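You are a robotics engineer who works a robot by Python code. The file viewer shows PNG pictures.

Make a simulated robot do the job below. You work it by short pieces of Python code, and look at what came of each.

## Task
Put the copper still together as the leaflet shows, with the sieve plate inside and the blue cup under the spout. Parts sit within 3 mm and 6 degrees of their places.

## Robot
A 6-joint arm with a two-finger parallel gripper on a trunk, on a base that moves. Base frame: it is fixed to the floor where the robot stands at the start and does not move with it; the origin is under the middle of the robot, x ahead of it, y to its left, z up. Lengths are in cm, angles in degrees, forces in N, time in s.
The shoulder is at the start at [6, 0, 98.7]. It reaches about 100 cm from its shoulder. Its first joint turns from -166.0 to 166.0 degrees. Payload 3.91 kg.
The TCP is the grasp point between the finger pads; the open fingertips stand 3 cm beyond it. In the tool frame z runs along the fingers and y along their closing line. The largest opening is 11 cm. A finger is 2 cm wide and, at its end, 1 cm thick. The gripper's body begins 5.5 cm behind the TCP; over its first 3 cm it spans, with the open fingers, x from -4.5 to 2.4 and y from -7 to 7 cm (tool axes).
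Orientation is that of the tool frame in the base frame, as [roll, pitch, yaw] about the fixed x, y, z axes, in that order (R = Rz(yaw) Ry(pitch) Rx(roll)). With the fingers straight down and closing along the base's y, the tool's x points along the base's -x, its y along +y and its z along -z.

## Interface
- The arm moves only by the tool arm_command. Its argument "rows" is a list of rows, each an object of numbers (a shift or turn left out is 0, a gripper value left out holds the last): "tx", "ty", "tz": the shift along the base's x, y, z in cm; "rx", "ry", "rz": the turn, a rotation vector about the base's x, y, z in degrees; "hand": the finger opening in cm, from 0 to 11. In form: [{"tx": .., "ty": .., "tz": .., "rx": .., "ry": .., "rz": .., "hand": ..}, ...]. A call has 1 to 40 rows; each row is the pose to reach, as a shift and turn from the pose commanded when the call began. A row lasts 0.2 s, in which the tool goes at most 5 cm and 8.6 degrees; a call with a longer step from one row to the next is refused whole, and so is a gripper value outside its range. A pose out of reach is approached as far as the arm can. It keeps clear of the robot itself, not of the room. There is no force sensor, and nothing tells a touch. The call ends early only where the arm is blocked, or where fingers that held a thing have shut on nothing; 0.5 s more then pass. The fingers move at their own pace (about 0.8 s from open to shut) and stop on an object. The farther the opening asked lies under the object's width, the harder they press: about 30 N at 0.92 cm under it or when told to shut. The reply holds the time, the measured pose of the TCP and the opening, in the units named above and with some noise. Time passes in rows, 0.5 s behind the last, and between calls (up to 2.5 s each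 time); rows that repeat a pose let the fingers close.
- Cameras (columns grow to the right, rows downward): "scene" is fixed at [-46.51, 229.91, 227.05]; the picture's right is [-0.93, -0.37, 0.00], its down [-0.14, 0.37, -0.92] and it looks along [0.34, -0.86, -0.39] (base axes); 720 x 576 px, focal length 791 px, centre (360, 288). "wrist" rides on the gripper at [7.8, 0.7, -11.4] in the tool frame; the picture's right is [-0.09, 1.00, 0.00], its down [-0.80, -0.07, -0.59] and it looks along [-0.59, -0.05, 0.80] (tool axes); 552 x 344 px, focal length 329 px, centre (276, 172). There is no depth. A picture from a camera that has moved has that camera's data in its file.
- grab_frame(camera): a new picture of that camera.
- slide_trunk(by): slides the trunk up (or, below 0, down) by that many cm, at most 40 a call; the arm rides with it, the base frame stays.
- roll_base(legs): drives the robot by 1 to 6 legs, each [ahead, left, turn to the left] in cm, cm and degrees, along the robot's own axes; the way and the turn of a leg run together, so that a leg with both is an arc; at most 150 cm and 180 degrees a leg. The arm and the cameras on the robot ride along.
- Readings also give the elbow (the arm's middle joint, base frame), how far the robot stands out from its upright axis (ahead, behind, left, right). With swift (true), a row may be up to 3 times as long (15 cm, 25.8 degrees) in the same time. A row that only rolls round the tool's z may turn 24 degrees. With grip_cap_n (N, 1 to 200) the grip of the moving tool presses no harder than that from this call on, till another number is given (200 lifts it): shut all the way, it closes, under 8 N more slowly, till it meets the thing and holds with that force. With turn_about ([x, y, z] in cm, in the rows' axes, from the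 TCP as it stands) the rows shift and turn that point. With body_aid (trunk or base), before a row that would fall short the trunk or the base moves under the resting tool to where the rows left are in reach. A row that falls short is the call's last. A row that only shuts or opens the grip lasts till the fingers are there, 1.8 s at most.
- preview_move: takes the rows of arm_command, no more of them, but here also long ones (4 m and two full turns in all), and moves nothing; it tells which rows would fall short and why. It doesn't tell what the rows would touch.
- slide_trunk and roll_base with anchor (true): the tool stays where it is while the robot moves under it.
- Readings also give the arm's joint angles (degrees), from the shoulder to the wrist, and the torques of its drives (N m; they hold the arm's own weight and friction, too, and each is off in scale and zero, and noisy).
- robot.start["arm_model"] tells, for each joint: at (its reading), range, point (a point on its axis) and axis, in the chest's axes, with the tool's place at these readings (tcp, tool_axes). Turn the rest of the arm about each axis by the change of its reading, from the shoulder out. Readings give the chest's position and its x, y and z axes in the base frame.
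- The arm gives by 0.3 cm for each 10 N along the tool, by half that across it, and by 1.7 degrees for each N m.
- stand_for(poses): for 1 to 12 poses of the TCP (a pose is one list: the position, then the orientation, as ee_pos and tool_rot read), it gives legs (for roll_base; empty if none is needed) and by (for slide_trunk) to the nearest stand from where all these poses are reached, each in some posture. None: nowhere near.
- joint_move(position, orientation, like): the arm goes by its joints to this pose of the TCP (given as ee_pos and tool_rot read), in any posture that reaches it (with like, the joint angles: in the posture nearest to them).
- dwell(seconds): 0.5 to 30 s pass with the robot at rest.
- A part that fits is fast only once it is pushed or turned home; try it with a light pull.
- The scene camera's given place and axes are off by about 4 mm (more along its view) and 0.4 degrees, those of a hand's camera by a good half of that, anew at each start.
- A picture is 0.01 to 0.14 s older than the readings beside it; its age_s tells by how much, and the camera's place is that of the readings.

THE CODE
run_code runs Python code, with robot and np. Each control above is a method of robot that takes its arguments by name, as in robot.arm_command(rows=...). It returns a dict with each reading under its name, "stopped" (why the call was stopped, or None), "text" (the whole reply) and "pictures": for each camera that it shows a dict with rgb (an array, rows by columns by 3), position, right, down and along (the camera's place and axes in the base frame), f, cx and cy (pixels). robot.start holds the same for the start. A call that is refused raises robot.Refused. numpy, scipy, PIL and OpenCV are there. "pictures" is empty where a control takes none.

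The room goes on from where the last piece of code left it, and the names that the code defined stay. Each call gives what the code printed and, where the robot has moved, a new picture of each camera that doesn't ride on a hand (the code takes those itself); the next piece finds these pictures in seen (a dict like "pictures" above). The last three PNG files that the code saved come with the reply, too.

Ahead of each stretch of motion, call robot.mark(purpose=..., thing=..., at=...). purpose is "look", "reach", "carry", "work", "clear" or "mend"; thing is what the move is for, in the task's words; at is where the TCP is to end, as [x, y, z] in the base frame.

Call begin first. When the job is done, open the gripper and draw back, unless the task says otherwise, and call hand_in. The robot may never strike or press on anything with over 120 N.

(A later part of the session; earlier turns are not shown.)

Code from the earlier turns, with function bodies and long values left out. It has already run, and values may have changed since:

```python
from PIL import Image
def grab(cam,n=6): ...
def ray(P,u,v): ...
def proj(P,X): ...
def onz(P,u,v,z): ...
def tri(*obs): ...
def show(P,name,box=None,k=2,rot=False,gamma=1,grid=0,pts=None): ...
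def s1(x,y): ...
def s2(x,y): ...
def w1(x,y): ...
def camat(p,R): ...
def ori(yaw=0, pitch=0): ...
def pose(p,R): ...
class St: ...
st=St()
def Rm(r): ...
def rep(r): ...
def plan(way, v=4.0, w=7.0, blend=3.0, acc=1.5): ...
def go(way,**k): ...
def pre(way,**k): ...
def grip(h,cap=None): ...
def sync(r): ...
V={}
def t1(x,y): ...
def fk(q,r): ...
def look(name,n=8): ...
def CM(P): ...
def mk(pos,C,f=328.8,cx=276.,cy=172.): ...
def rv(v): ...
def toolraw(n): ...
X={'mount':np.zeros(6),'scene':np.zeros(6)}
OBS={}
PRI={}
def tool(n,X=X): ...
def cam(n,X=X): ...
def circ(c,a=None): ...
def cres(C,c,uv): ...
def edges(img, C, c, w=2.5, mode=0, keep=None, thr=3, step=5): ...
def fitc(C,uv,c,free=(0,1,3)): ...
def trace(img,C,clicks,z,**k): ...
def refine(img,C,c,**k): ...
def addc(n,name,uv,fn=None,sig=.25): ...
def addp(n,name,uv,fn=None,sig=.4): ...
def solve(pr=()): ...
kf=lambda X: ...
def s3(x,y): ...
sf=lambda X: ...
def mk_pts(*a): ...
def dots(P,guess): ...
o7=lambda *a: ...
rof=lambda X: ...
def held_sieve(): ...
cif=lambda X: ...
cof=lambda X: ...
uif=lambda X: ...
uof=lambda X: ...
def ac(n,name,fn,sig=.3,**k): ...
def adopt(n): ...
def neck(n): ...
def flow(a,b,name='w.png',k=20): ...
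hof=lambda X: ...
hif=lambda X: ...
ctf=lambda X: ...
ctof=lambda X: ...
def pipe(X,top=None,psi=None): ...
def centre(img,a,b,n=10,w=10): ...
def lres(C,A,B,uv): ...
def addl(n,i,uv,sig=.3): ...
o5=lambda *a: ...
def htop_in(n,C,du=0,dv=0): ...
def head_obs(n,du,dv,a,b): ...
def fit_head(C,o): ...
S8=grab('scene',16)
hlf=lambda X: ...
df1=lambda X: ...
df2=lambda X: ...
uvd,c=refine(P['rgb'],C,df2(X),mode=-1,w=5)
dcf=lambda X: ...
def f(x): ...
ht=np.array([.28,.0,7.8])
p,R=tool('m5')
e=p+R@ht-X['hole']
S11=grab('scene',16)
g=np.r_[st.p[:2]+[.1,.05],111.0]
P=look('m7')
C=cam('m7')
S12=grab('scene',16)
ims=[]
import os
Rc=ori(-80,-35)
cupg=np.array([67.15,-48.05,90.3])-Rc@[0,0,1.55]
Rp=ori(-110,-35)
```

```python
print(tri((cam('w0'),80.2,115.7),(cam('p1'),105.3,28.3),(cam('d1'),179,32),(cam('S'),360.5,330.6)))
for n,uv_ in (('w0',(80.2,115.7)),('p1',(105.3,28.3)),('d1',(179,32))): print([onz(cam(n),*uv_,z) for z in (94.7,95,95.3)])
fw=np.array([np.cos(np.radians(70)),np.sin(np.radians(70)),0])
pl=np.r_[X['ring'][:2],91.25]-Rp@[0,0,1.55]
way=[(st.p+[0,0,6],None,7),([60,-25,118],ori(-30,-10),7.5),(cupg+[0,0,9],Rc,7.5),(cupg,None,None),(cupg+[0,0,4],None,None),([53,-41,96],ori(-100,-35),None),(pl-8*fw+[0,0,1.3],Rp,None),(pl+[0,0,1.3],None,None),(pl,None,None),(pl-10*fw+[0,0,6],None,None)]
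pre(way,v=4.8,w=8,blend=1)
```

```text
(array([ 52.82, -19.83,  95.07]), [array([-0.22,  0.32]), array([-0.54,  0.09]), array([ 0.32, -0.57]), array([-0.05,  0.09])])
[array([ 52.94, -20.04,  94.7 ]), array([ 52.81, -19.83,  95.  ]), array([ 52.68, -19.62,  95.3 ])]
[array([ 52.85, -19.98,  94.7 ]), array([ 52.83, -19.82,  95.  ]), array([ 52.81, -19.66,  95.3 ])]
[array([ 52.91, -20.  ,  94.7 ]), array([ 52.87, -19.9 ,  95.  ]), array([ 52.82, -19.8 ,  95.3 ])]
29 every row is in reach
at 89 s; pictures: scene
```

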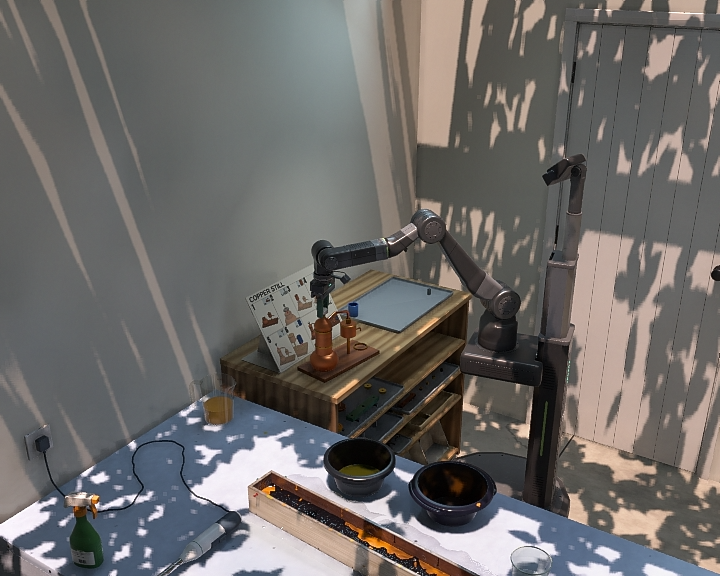

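```python
robot.mark(purpose='clear',thing='thermometer',at=(st.p+[0,0,7]).tolist())
r=robot.arm_command(rows=[{'tz':.3},{'tz':.3,'hand':6.}]);st.p=st.p+[0,0,.3];st.h=6.;rep(r)
r=go([(st.p+[0,0,7],None,None)],v=3,acc=1.3)
P=look('m8');C=cam('m8');show(P,'w2.png',(200,0,350,150),7,grid=10,pts=proj(C,circ([*X['hole'][:2],110.45,1.77])),gamma=.8)
g=cupg+[0,-1.5,8]
robot.mark(purpose='reach',thing='blue cup',at=cupg.tolist())
r=go([([59,-24,118],ori(-28,-8),7.5),([64,-48,108],ori(-68,-29),7.5),(g,Rc,7.5)],v=4.6,blend=7)
P=look('k1');C=cam('k1');show(P,'w.png',(0,0,552,240),3,grid=20,pts=proj(C,circ([67.15,-48.05,91.87,1.86])))
S13=grab('scene',16);show(S13,'s.png',(295,255,405,385),9,grid=10,gamma=.8)
```

```text
t 89.9 pos [59.88, -1.24, 111.19] dp [-0.    0.19 -0.11] dr [ 0.37 -0.1   0.01] grip 6.0 stop None 
   q [-38.4, 49.9, 0.0, 45.6, -1.3, 82.6, 37.5] tau [-0.25, -28.16, 0.69, -8.46, -0.99, -0.2, 0.11]
t 91.3 pos [59.92, -1.37, 118.25] dp [ 0.04  0.06 -0.05] dr [ 0.27 -0.11  0.01] grip 6.0 stop None 
   q [-38.3, 48.3, 0.0, 37.5, -1.3, 92.4, 37.2] tau [0.01, -27.78, 0.55, -9.5, -0.86, -0.16, 0.16]
t 95.6 pos [67.05, -50.46, 99.52] dp [-0.25 -0.03 -0.05] dr [-0.03  0.16 -0.39] grip 7.37 stop None 
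   q [16.6, 62.8, 0.0, 40.5, 30.9, 93.2, 61.3] tau [-0.54, -31.09, 0.66, -7.76, -0.19, 0.03, 0.1]
at 96 s; pictures: scene, w2.png, w.png, s.png
```

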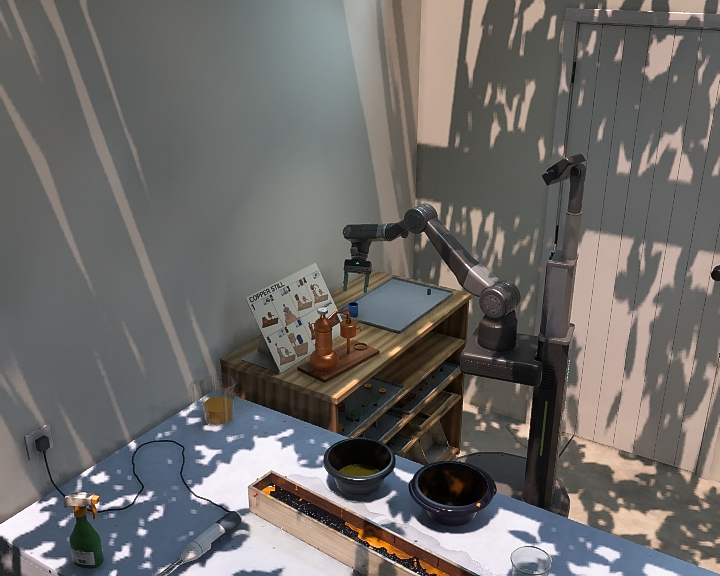

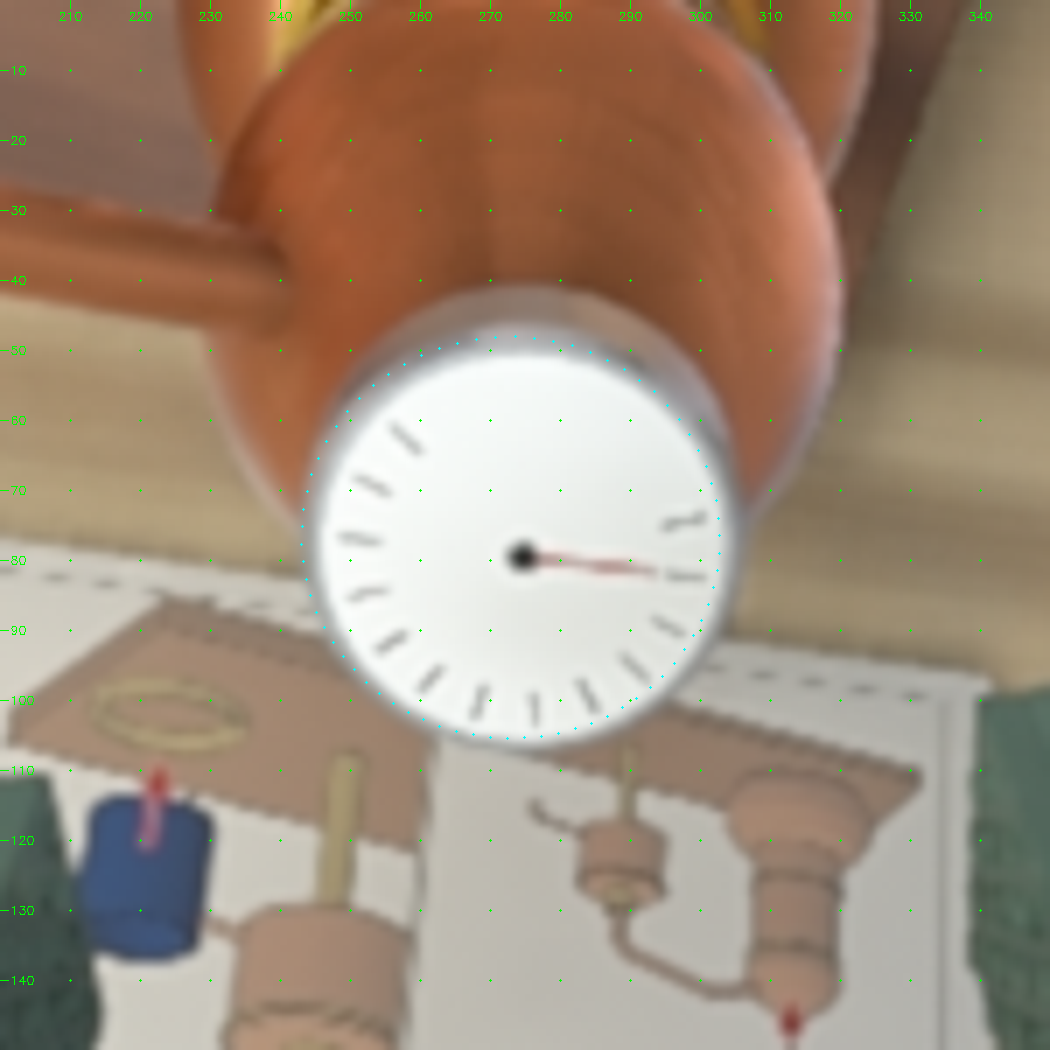

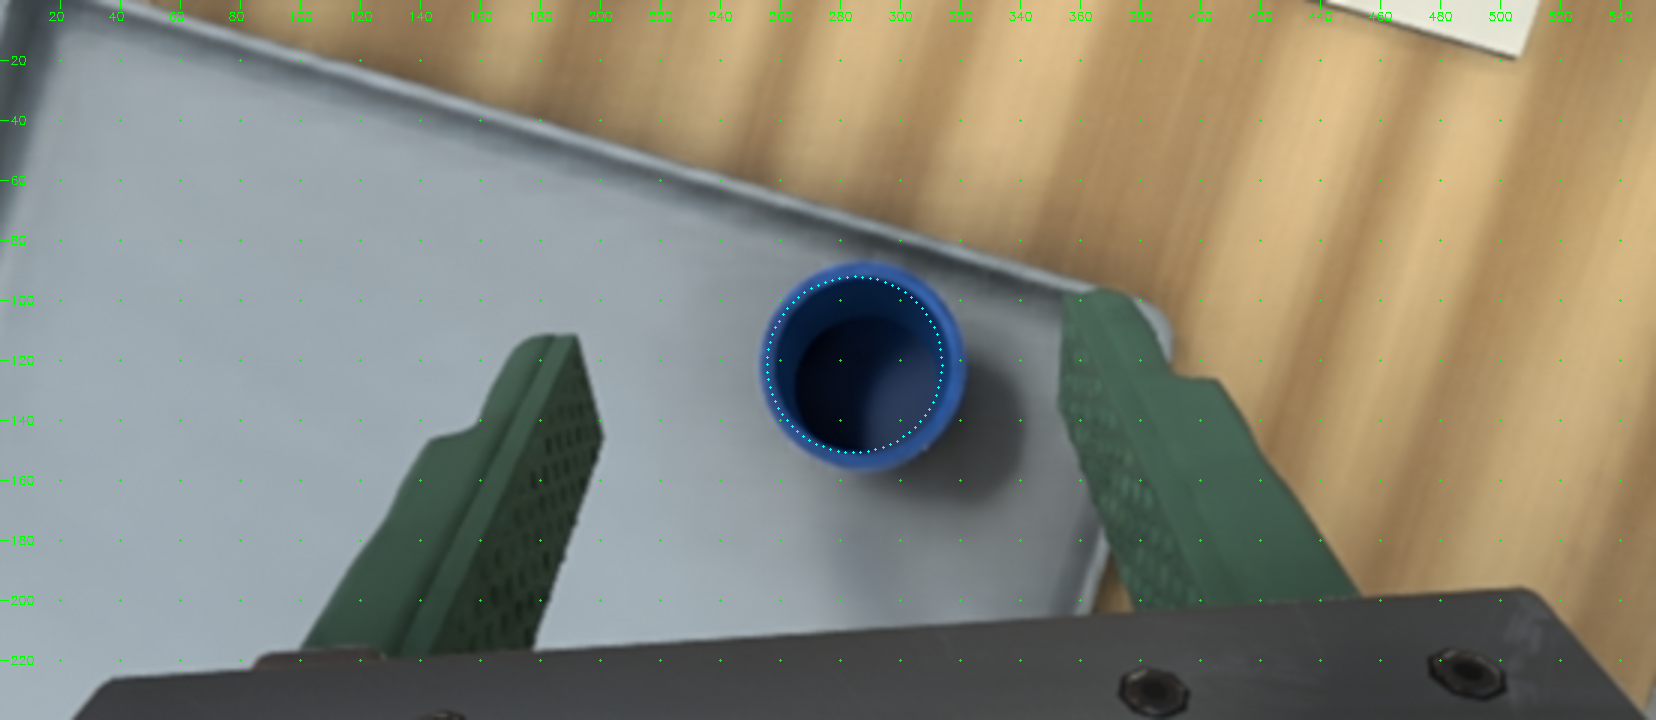

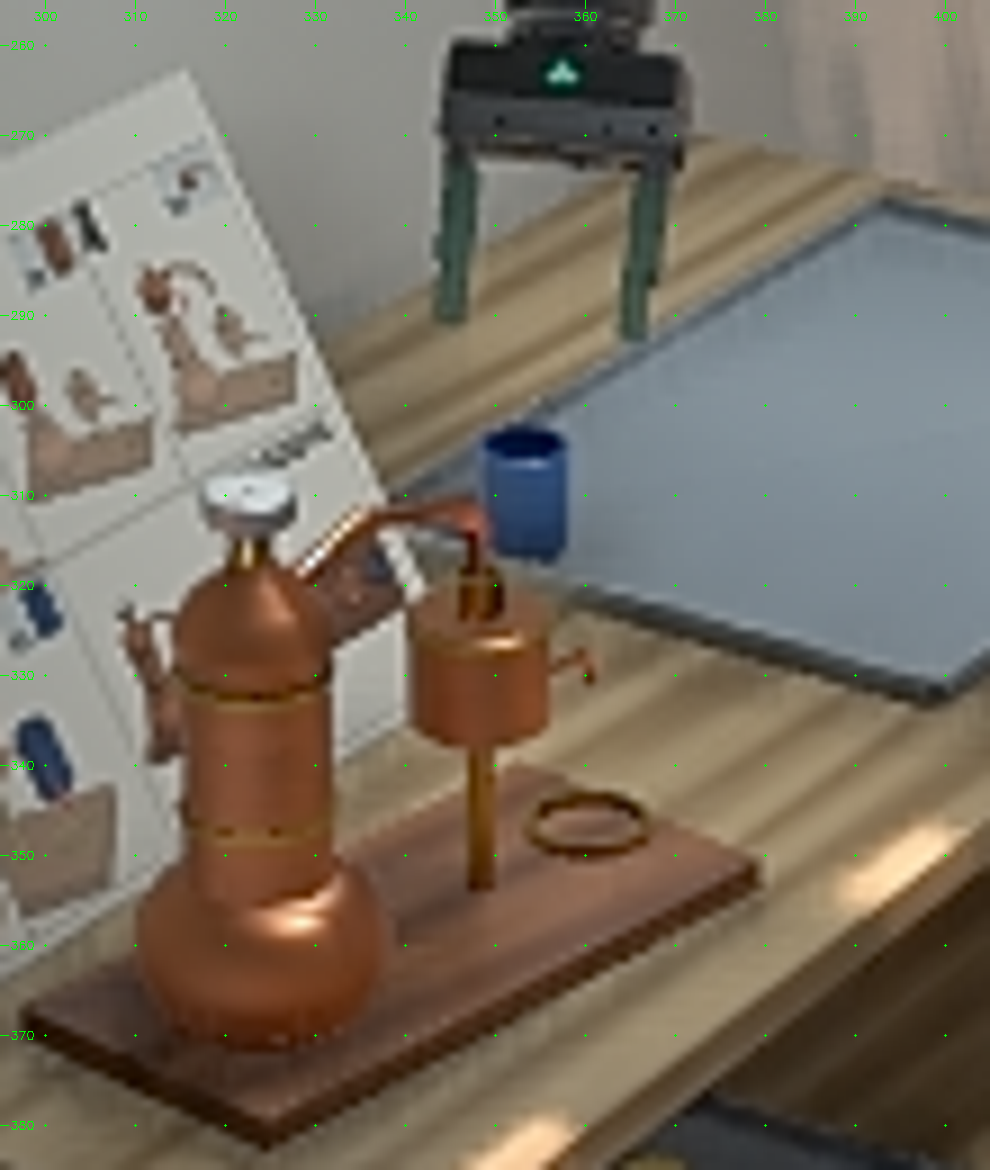

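```python
X['cp2']=np.array([67.3,-48.05,2.15]);c2i=lambda X:np.r_[X['cp2'][:2],X['cup'][2:4]];c2o=lambda X:np.r_[X['cp2'][:2],X['cup'][2],X['cp2'][2]]
ac('k1','cp2',c2i,mode=1,w=3);ac('k1','cp2o',c2o,mode=0,w=2.2);solve(['cp2','cup'])
cupg=np.r_[X['cp2'][:2],90.5]-Rc@[0,0,1.5];p,R=tool('k1');print(p-st.p);st.p=st.p+.5*(p-st.p)
r=go([(cupg+[0,0,3],None,None),(cupg,None,None)],v=2.4,acc=.9,blend=2)
P=look('k2');C=cam('k2');show(P,'w.png',(170,50,410,220),5,grid=10,pts=proj(C,circ(c2i(X))))
kk=lambda u,v:v<204
uvk,c=refine(P['rgb'],C,c2i(X),mode=1,w=5,keep=kk)
p,R=tool('k2');e=R.T@(np.r_[c[:2],90.5]-p);print(e)
if len(uvk)>40 and abs(e[1])<.25 and abs(e[0])<.35:
    addc('k2','cp2',uvk,c2i,sig=.3);r=grip(0,20)
    P=look('k3');show(P,'w2.png',(170,50,410,220),5,grid=10,pts=uvk)
```

```text
circle [ 67.33 -48.06  91.87   1.87] 72 rms 0.12
  circle [ 67.35 -48.07  91.87   2.18] 59 rms 0.16
cost 85.6 2733 big: {('s2', 'sv2c'): 2.2}
mount [ 0.07  0.1   0.37 -0.01 -0.02  0.05] +- [0.03 0.1  0.12 0.09 0.09 0.07]
cp2 [ 67.34 -48.08   2.18] +- [0.07 0.12 0.01]
cup [ 66.51 -47.88  91.89   1.86] +- [0.09 0.05 0.17 0.01]
[-0.13 -0.   -0.08]
t 97.3 pos [67.59, -48.93, 91.68] dp [ 0.1  -0.   -0.05] dr [-0.13  0.14 -0.19] grip 7.37 stop None 
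   q [15.3, 68.4, 0.0, 42.2, 31.4, 86.3, 58.6] tau [-0.69, -32.24, 0.56, -7.52, -0.28, 0.09, 0.18]
  circle [ 67.4  -48.12  91.89   1.85] 72 rms 0.08
[ 0.03 -0.07  1.35]
t 99.2 pos [67.54, -48.93, 91.71] dp [ 0.05 -0.   -0.02] dr [-0.18 -0.12 -0.26] grip 4.27 stop None 
   q [15.3, 68.3, 0.0, 42.4, 31.4, 86.1, 58.4] tau [0.36, -31.69, 0.64, -7.58, -0.04, 0.18, 0.19]
at 99 s; pictures: scene, w.png, w2.png
```

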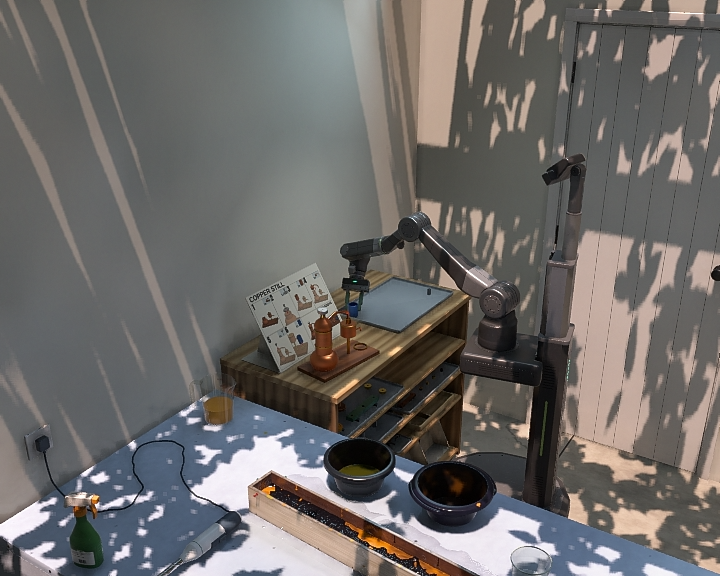

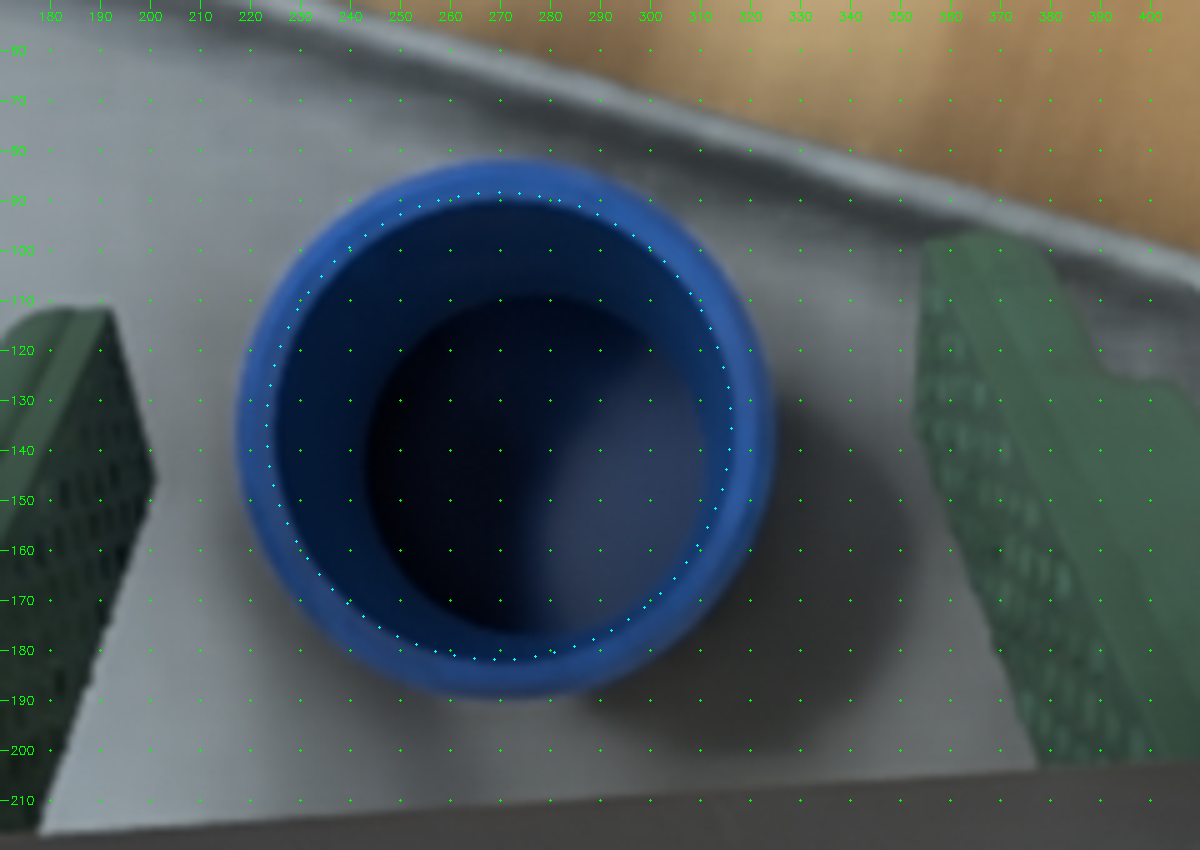

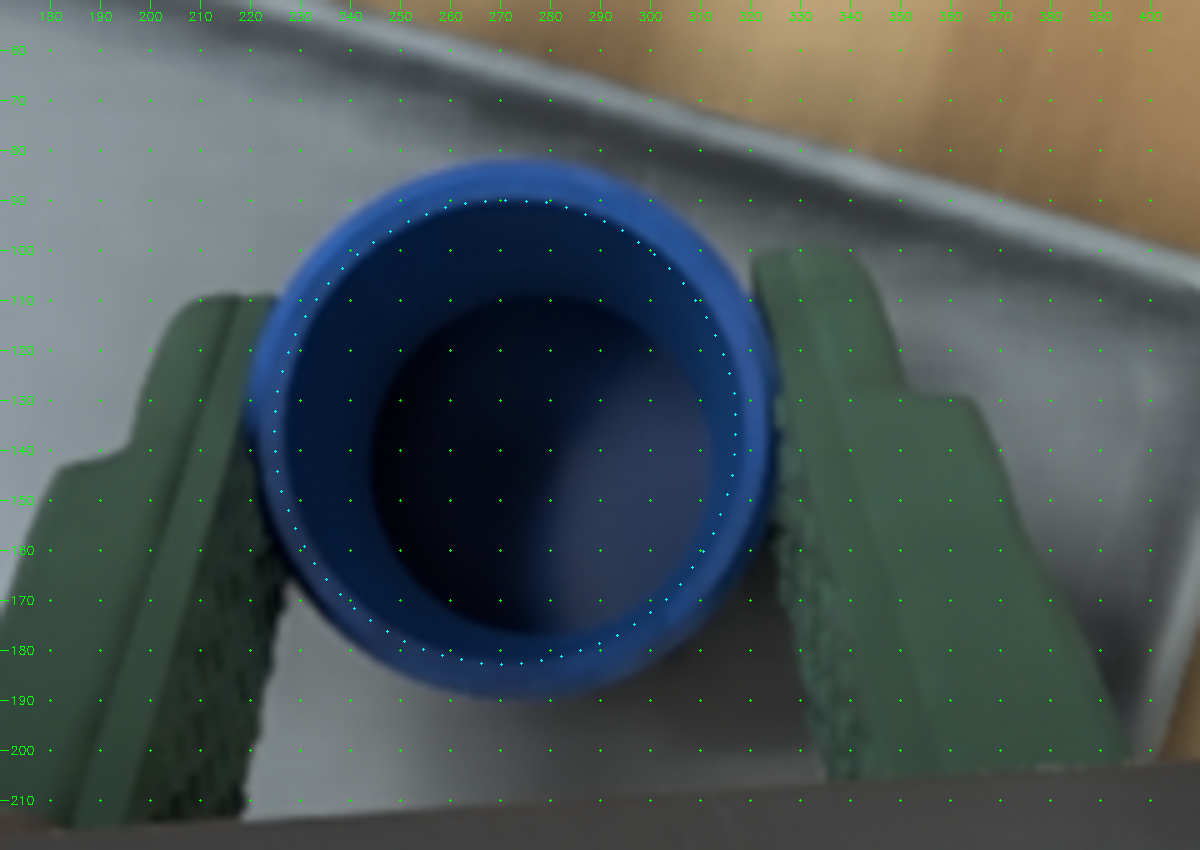

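```python
solve(['cp2','cup'])
p,R=tool('k2');C=cam('k2');uvk,c=refine(V['k3']['rgb'],C,c2i(X),mode=1,w=4)
hk=R.T@(np.r_[c[:2],86.65]-p);hkt=R.T@(c[:3]-p)
g=np.r_[X['ring'][:2],88.9]-5*fw-Rp@hk;print(hk,hkt,g)
robot.mark(purpose='carry',thing='blue cup',at=(g+5*fw-[0,0,1.35]).tolist())
r=go([(st.p+[0,0,5],None,None),([54,-42,97],ori(-100,-35),None),(g-3*fw+[0,0,1],Rp,None),(g,None,None)],v=3.6,acc=1.,blend=4)
P=look('k4');C=cam('k4');show(P,'w.png',(170,0,410,220),5,grid=10,pts=np.r_[uvk,proj(C,circ(X['ring']))])
S14=grab('scene',16);show(S14,'s.png',(325,290,405,365),13,grid=5,gamma=.7)
```

```text
cost 86.4 2811 big: {('s2', 'sv2c'): 2.2}
mount [ 0.07  0.09  0.38 -0.01 -0.02  0.06] +- [0.03 0.09 0.12 0.09 0.08 0.07]
cp2 [ 67.37 -48.08   2.18] +- [0.06 0.11 0.01]
cup [ 66.52 -47.87  91.85   1.86] +- [0.08 0.05 0.16 0.01]
  circle [ 67.44 -48.07  91.85   1.86] 71 rms 0.08
[-2.18  0.01  4.55] [ 0.79 -0.01  0.29] [ 50.93 -25.4   93.88]
t 102.9 pos [51.1, -25.49, 93.82] dp [ 0.17 -0.09 -0.06] dr [0.06 0.15 0.11] grip 4.26 stop None 
   q [-5.8, 42.3, 0.0, 94.3, 53.7, 39.7, 74.8] tau [0.06, -20.68, 0.36, -4.89, 0.16, 0.03, 0.16]
at 103 s; pictures: scene, w.png, s.png
```

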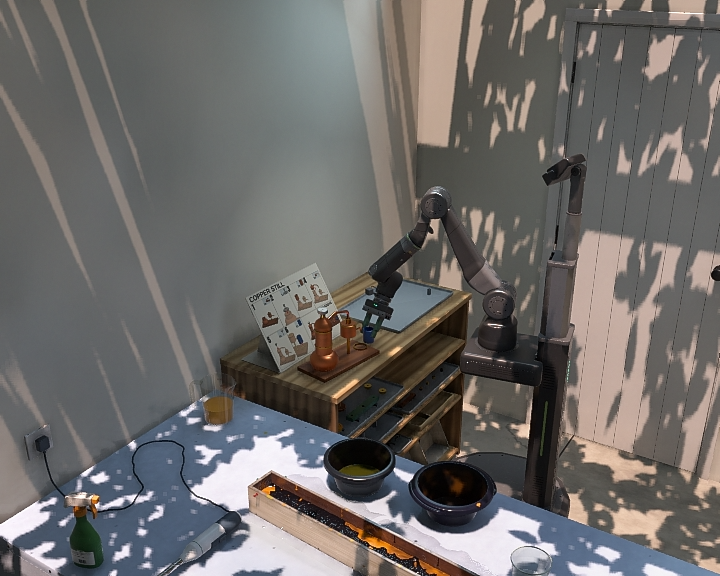

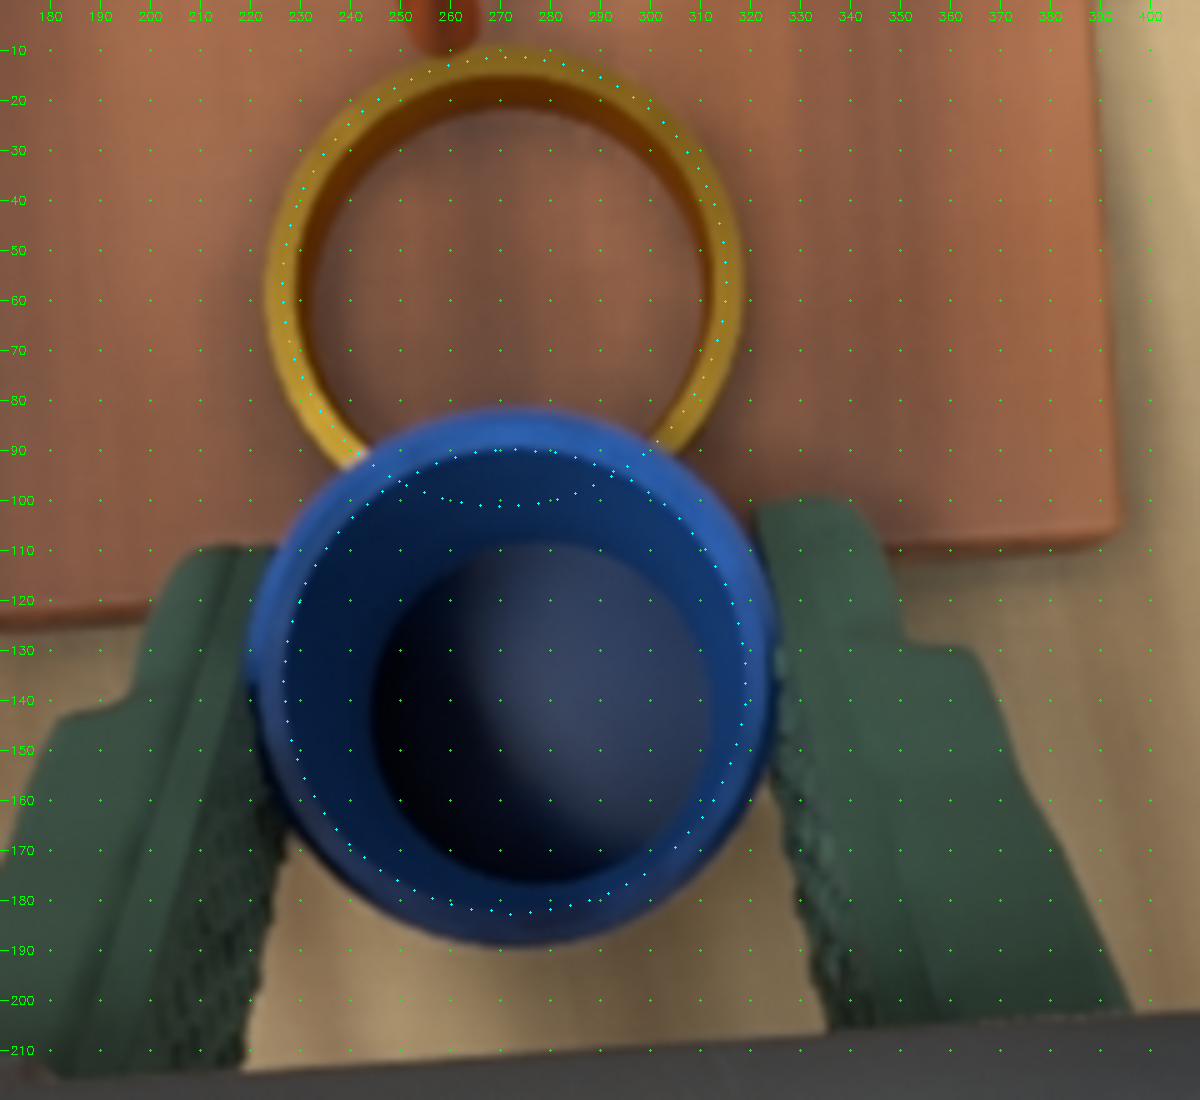

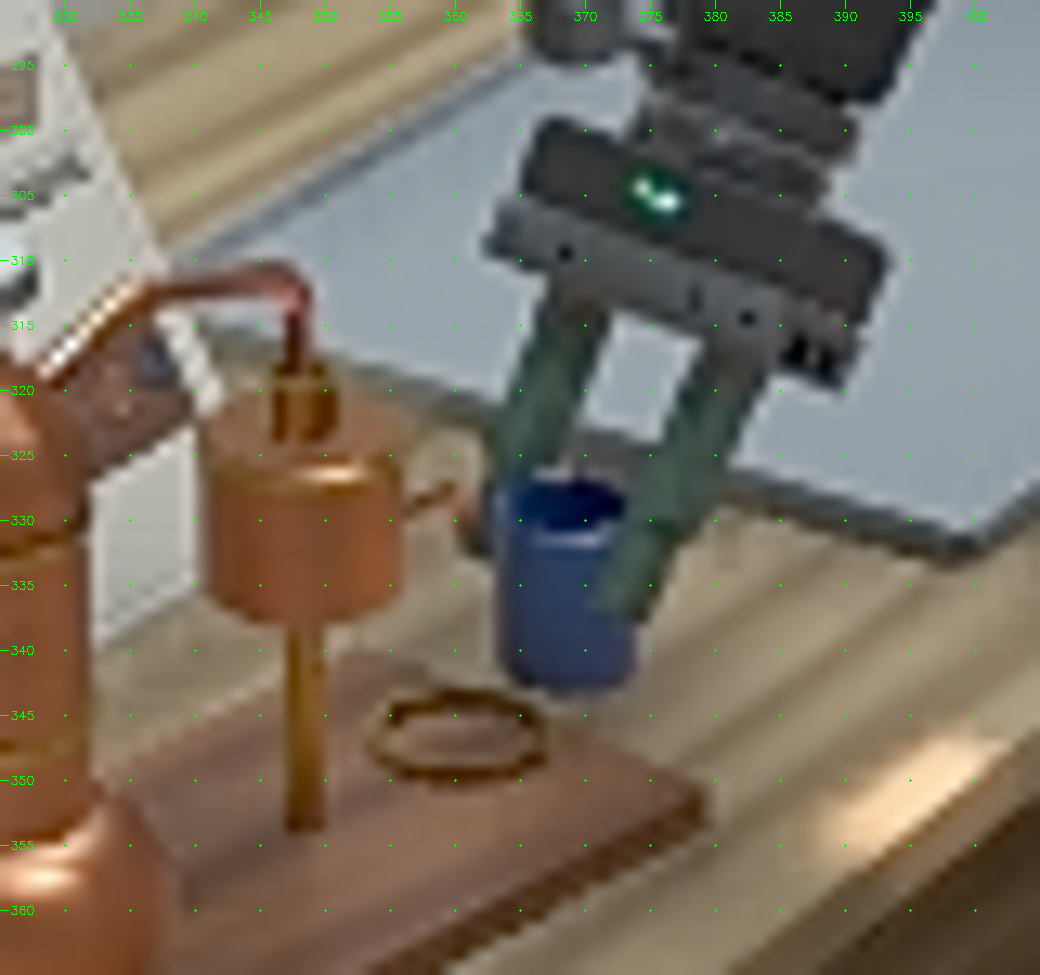

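```python
X['rr']=np.array([2.36,2.7]);rif=lambda X:np.r_[X['ring'][:3],X['rr'][0]];rgo=lambda X:np.r_[X['ring'][:3],X['rr'][1]]
ac('k4','ringi',rif,mode=1,w=2,keep=lambda u,v:v<82);ac('k4','ringo',rgo,mode=0,w=2,keep=lambda u,v:15<v<85)
addp('k4','c1',(170+1121/5,523/5),sig=.7);PRI['rr']=lambda X:(X['rr'].mean()-X['ring'][3])/.03
solve(['ring','rr','c1'])
p,R=tool('k4');e=p+R@hk-X['ring'][:3];print(e,p+R@hkt,p-st.p,tri((cam('k4'),258.8,4.5),(cam('w0'),80.2,115.7),(cam('p1'),105.3,28.3)))
adopt('k4');assert .25<e[2]<.75
r=go([(st.p-[e[0],e[1],0],None,None)],v=1.3,acc=.5)
P=look('k5');C=cam('k5');show(P,'w.png',(120,0,440,230),4,grid=10,pts=np.r_[uvk,proj(C,[X['c1']])])
S15=grab('scene',16);show(S15,'s.png',(325,290,405,365),13,grid=5,gamma=.7)
p,R=tool('k5');print(p+R@hk-X['ring'][:3])
```

```text
circle [ 52.91 -20.    88.36   2.4 ] 51 rms 0.07
  circle [ 52.89 -20.01  88.36   2.72] 38 rms 0.13
cost 499.8 2909 big: {('S', 'c1'): 49.6, ('w0', 'c1'): 119.0, ('s2', 'sv2c'): 2.3, ('k4', 'c1'): 11.4}
mount [ 0.07  0.06  0.4  -0.04 -0.04  0.1 ] +- [0.03 0.07 0.11 0.09 0.08 0.07]
ring [ 52.93 -19.99  88.2    2.54] +- [0.05 0.06 0.13 0.01]
rr [2.41 2.74] +- [0.02 0.02]
c1 [ 59.78 -25.67  82.65] +- [0.25 0.65 0.51]
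[-1.6  -4.73  0.57] [ 51.33 -24.72  93.96] [ 0.13 -0.09 -0.14] (array([ 52.89, -20.02,  94.63]), [array([-0.9 ,  0.17]), array([ 0.06, -0.18]), array([0.11, 0.74])])
offset [ 0.13 -0.09 -0.14]
t 104.4 pos [52.48, -20.58, 93.8] dp [-0.18  0.18  0.06] dr [-0.04  0.19  0.01] grip 4.26 stop None 
   q [-11.8, 43.6, 0.0, 91.0, 52.8, 37.5, 81.5] tau [-0.07, -21.96, 0.53, -5.22, 0.13, -0.12, 0.13]
[-0.13  0.15  0.62]
at 104 s; pictures: scene, w.png, s.png
```

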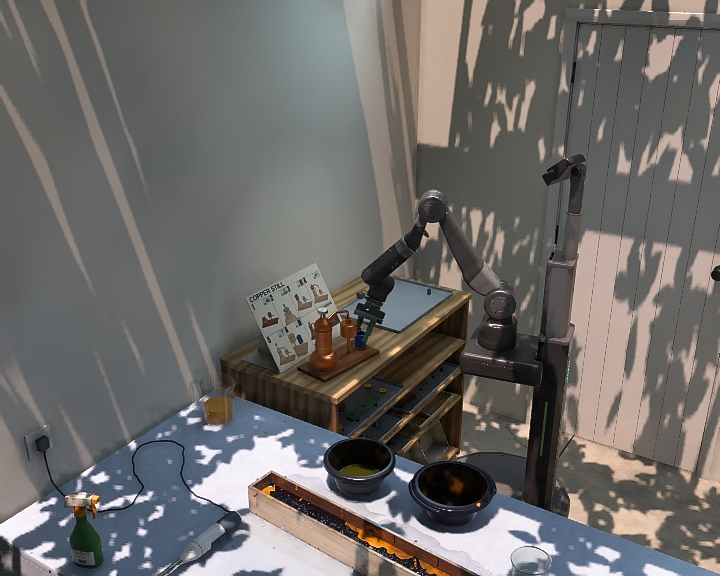

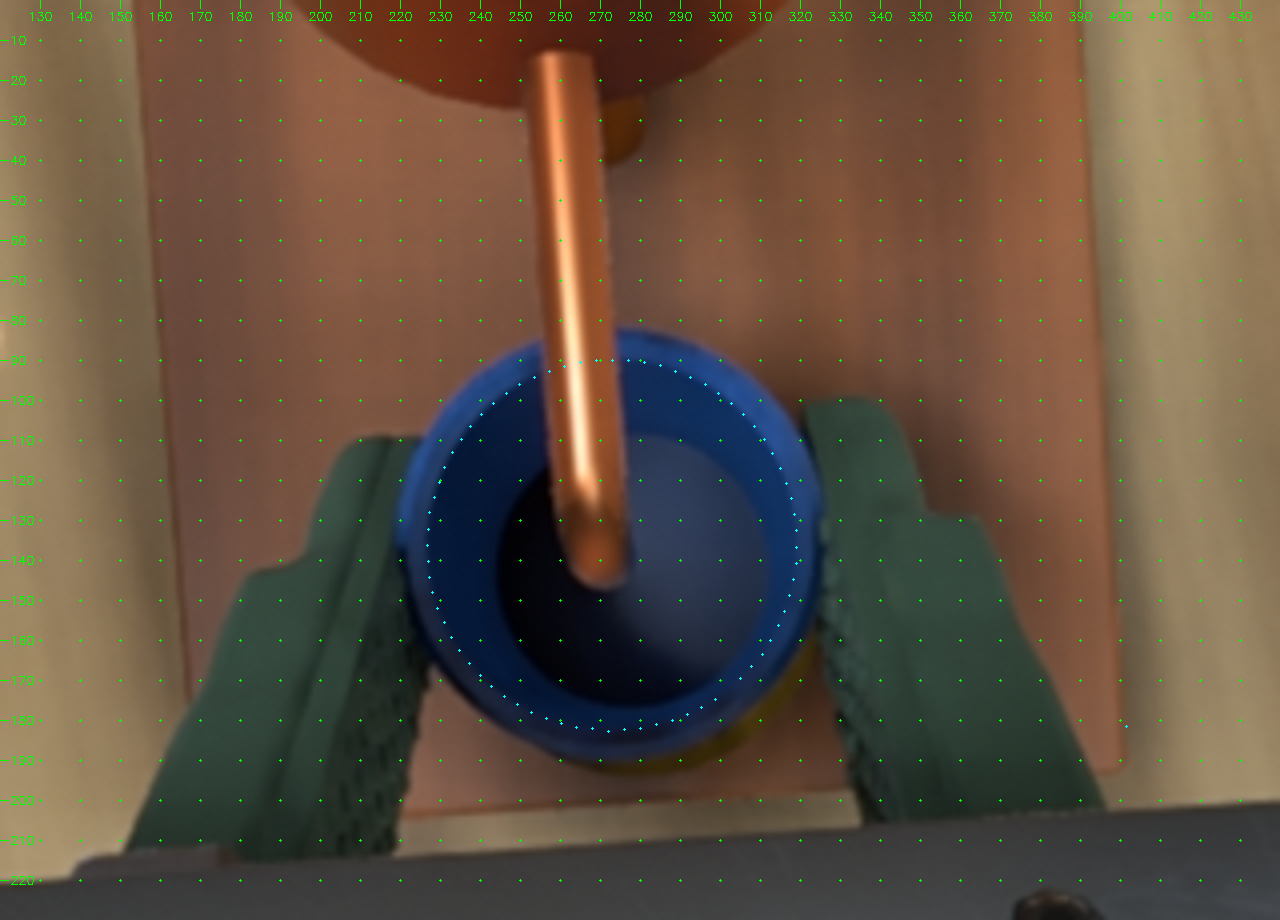

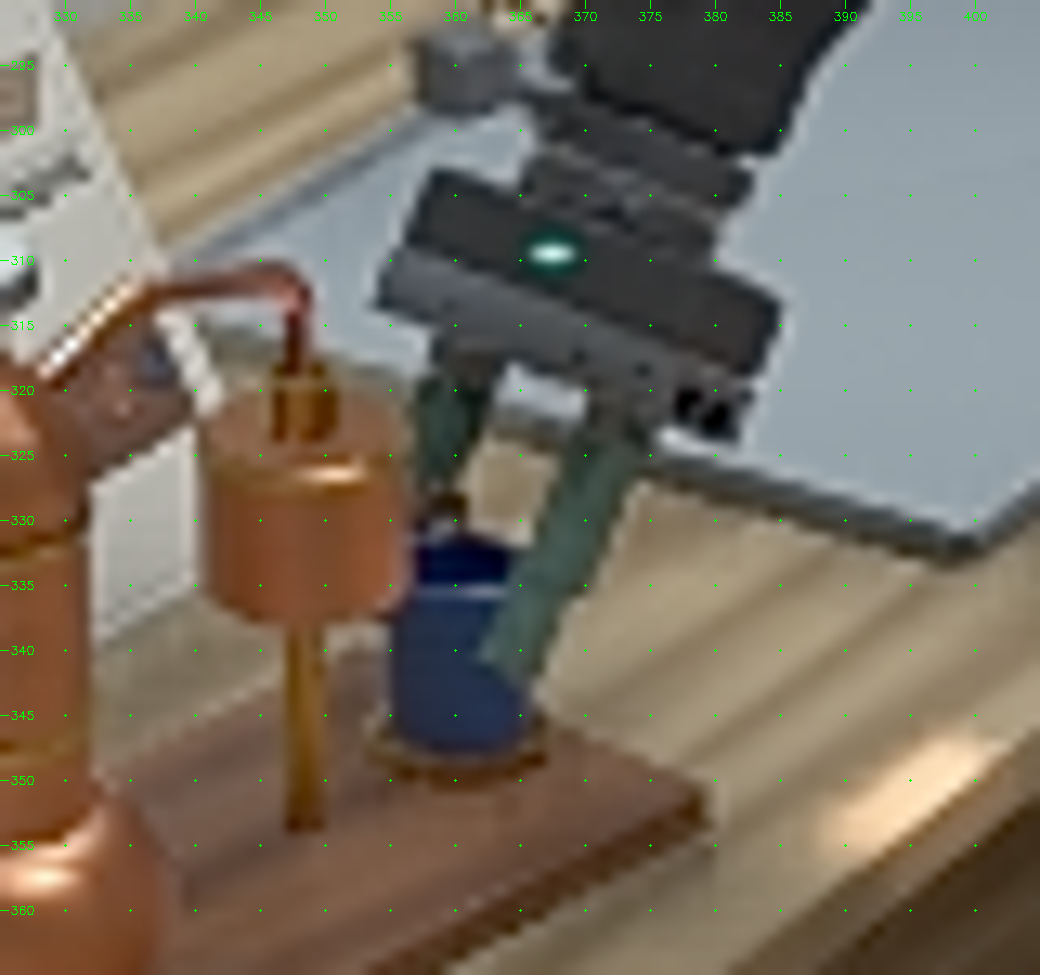

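```python
del OBS['k4','c1'];X['c1']=np.array([45.34,-20.45,87.58]);X['cn4']=np.array([58.5,-25.3,87.55]);PRI['cn4']=lambda X:(X['cn4'][2]-87.55)/.15
addp('k4','cn4',(170+1121/5,523/5),sig=.5);addp('k5','cn4',(120+1126/4,772/4),sig=.5)
ur=edges(P['rgb'],cam('k5'),rgo(X),w=3,mode=1,keep=lambda u,v:v>180 and 276<u<312,step=3,thr=1);print(len(ur));addc('k5','ringo',ur,rgo,sig=.5)
solve(['ring','cn4','v_k5'])
p,R=tool('k2');C=cam('k2');c,_=fitc(C,uvk,c2i(X));hk=R.T@(np.r_[c[:2],86.65]-p);hkt=R.T@(c[:3]-p)
p,R=tool('k5');e=p+R@hk-X['ring'][:3];print(e,p+R@hk);assert np.linalg.norm(e[:2])<.35
dz=87.45-(p+R@hk)[2];adopt('k5')
r=go([(st.p+[-.8*e[0],-.8*e[1],-.2],None,None),(st.p+[-.8*e[0],-.8*e[1],dz],None,None)],v=.4,acc=.3,blend=.1)
P=look('k6');C=cam('k6');show(P,'w.png',(120,0,440,230),4,grid=10,pts=np.r_[uvk,proj(C,[X['cn4']])],gamma=.8)
S16=grab('scene',16);show(S16,'s.png',(325,290,405,365),13,grid=5,gamma=.7)
p,R=tool('k6');print(p+R@hk-X['ring'][:3],p+R@hk)
```

```text
15
cost 91.9 2933 big: {('s2', 'sv2c'): 2.2}
mount [ 0.07  0.01  0.48  0.02 -0.03  0.09] +- [0.03 0.07 0.1  0.09 0.08 0.07]
ring [ 52.89 -19.92  88.23   2.53] +- [0.04 0.05 0.11 0.01]
cn4 [ 58.27 -25.25  87.7 ] +- [0.07 0.07 0.14]
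v_k5 [ 0.11 -0.01  0.    0.   -0.01  0.02] +- [0.06 0.04 0.07 0.08 0.08 0.08]
[0.05 0.15 0.6 ] [ 52.94 -19.77  88.83]
offset [-0.02  0.14  0.06]
t 105.6 pos [52.39, -20.71, 93.0] dp [-0.21  0.03  0.58] dr [ 0.19 -0.07 -0.1 ] grip 4.26 stop None 
   q [-11.4, 44.7, 0.0, 91.2, 54.4, 36.9, 79.2] tau [0.59, -14.23, 0.9, -1.26, -0.67, -0.51, 0.09]
[-0.13  0.03 -0.21] [ 52.75 -19.89  88.02]
at 106 s; pictures: scene, w.png, s.png
```

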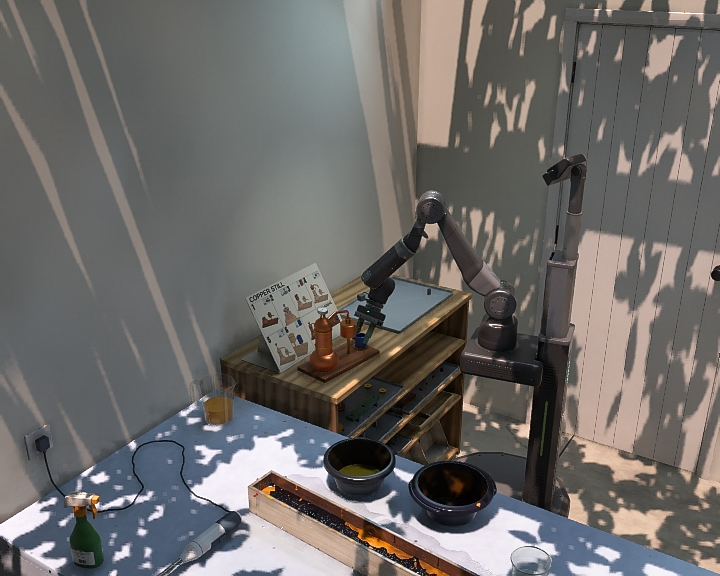

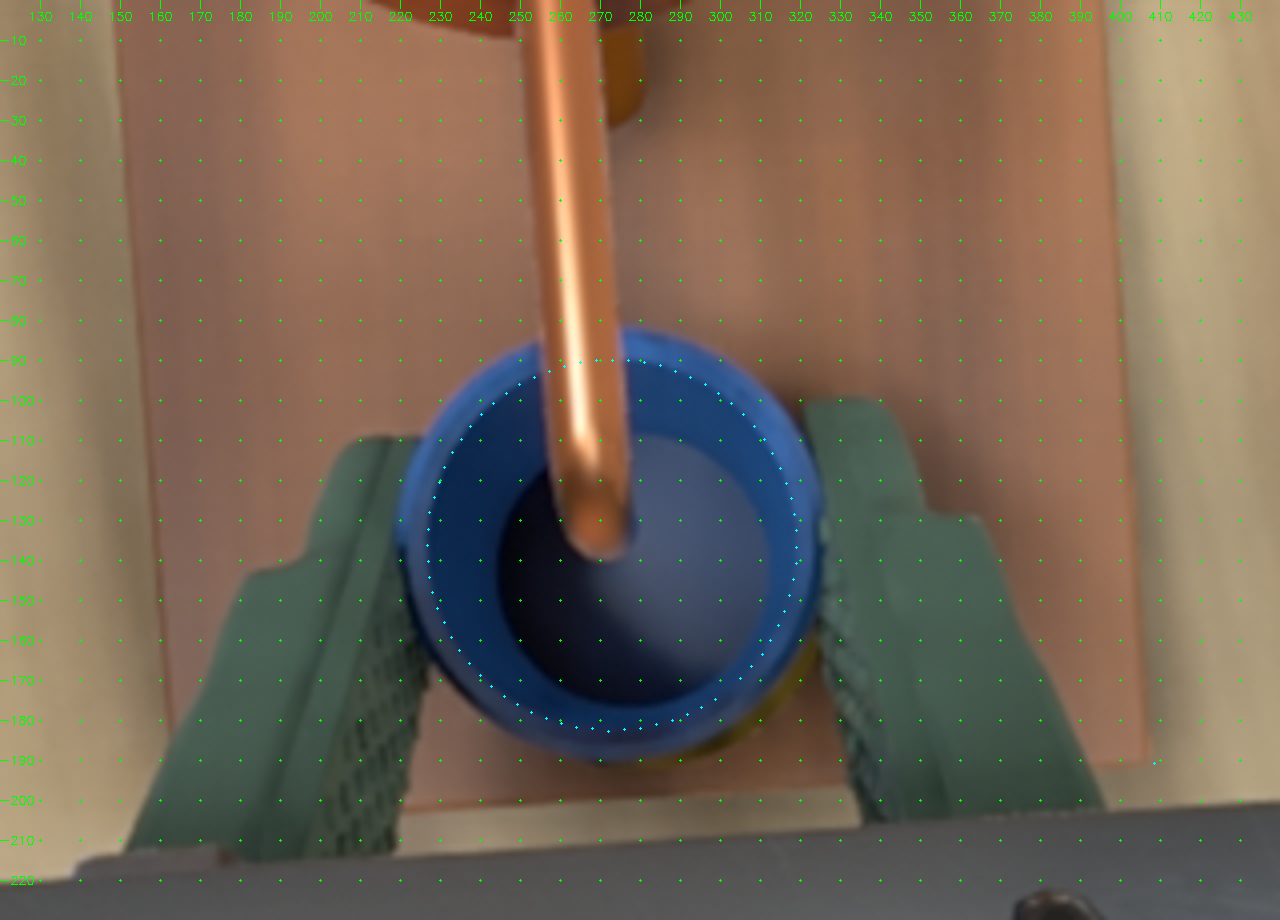

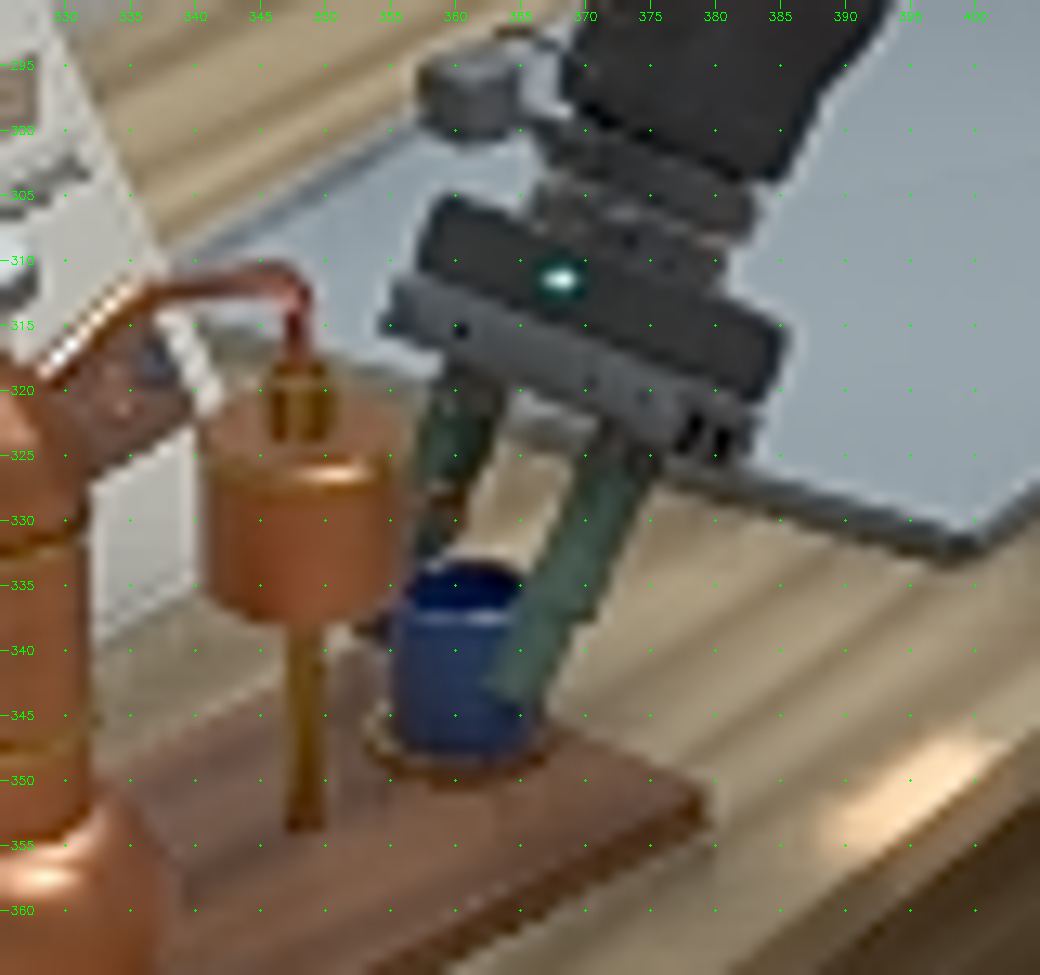

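```python
addp('k6','cn4',(120+1147/4,762/4),sig=.5)
X['spk']=np.array([52.9,-19.9,95.7]);PRI['spk']=lambda X:(X['spk'][2]-95.7)/.3
addp('k5','spk',(120+601/4,552/4),sig=.7);addp('k6','spk',(120+600/4,521/4),sig=.7)
solve(['ring','rr','cup','cp2','sieve','c1','c2','c3','cn4','lbl','lbr','spk','v_k6'])
p,R=tool('k6');print('cup bottom - ring',p+R@hk-X['ring'][:3],'cup top',p+R@hkt)
C=cam('k4');ub_,c=trace(V['k4']['rgb'],C,np.array([170,0])+np.array([(312,300),(370,165),(515,109),(650,170),(703,300),(660,425),(345,420)])/5,87.6,mode=0,w=1.5,keep=lambda u,v:v<55)
print('ring foot',fitc(C,ub_,rif(X),free=(2,3))[0],fitc(C,ub_,rif(X),free=(2,))[0])
C=cam('k2');uf,c=trace(V['k2']['rgb'],C,np.array([170,50])+np.array([(366,465),(535,296),(706,465),(535,635)])/5,87,mode=0,w=2)
print('cup inner floor',fitc(C,uf,c2i(X),free=(0,1,2))[0])
for n,pp in (('c1',[(1318,305),(1325,275),(1350,247),(1385,231),(1420,229)]),('t1',[(1453,165),(1465,130),(1490,103),(1525,91)])):
    C=cam(n);c=np.r_[X['cup'][:2],86.6,2.17];c,_=fitc(C,np.array(pp)/3,c,free=(2,));m=np.mean(pp,0)/3
    ue=edges(V[n]['rgb'],C,c,w=2.5,keep=lambda u,v:np.hypot(u-m[0],v-m[1])<18);c,e=fitc(C,ue,c,free=(2,));print(n,'cup foot',c,len(ue),e.std(),fitc(C,ue,c,free=(2,3))[0])
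    uo=edges(V[n]['rgb'],C,np.r_[X['cup'][:3],2.17],w=1.5,keep=lambda u,v:np.hypot(u-m[0],v-m[1])>(60 if n=='c1' else 45));print('  top outer',fitc(C,uo,np.r_[X['cup'][:3],2.17],free=(3,))[0],len(uo))
ims=[]
for S_ in (S13,S15,S16):
    show(S_,'s.png',(348,325,374,356),20,grid=5,gamma=.6);ims.append(np.array(Image.open('s.png')))
Image.fromarray(np.hstack(ims)).save('s.png')
```

```text
cost 92.6 2946 big: {('s2', 'sv2c'): 2.2}
mount [ 0.08  0.    0.48  0.02 -0.03  0.09] +- [0.03 0.06 0.1  0.09 0.08 0.07]
ring [ 52.87 -19.91  88.24   2.53] +- [0.04 0.05 0.1  0.01]
rr [2.4  2.72] +- [0.01 0.02]
cup [ 66.52 -47.87  91.72   1.86] +- [0.08 0.05 0.13 0.01]
cp2 [ 67.35 -47.99   2.18] +- [0.05 0.08 0.01]
sieve [ 52.69 -84.12  86.72   2.54] +- [0.06 0.07 0.15 0.02]
c1 [ 45.29 -20.42  87.44] +- [0.13 0.29 0.42]
c2 [55.5   7.66 87.47] +- [0.07 0.08 0.19]
c3 [68.73  2.81 87.38] +- [0.13 0.06 0.24]
cn4 [ 58.25 -25.23  87.69] +- [0.06 0.07 0.13]
lbl [73.14  7.2  86.35] +- [0.16 0.08 0.26]
lbr [ 64.35 -33.99  86.31] +- [0.31 0.54 0.66]
spk [ 52.86 -19.96  95.67] +- [0.05 0.06 0.3 ]
v_k6 [ 0.06 -0.02  0.01 -0.01  0.   -0.01] +- [0.05 0.04 0.06 0.08 0.08 0.08]
cup bottom - ring [-0.06 -0.   -0.22] cup top [ 52.79 -19.93  93.1 ]
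  circle [ 52.87 -19.93  87.6    2.3 ] 33 rms 0.09
ring foot [ 52.87 -19.91  87.51   2.31] [ 52.87 -19.91  87.28   2.4 ]
  circle [ 67.36 -47.98  87.     1.86] 70 rms 0.10
cup inner floor [ 67.36 -47.98  87.     1.86]
c1 cup foot [ 66.52 -47.87  86.75   2.17] 16 0.0757167951371866 [ 66.52 -47.87  86.73   2.16]
  top outer [ 66.52 -47.87  91.72   2.18] 37
t1 cup foot [ 66.52 -47.87  86.78   2.17] 20 0.0480725315415238 [ 66.52 -47.87  86.78   2.17]
  top outer [ 66.52 -47.87  91.72   2.2 ] 14
at 106 s; pictures: s.png
```

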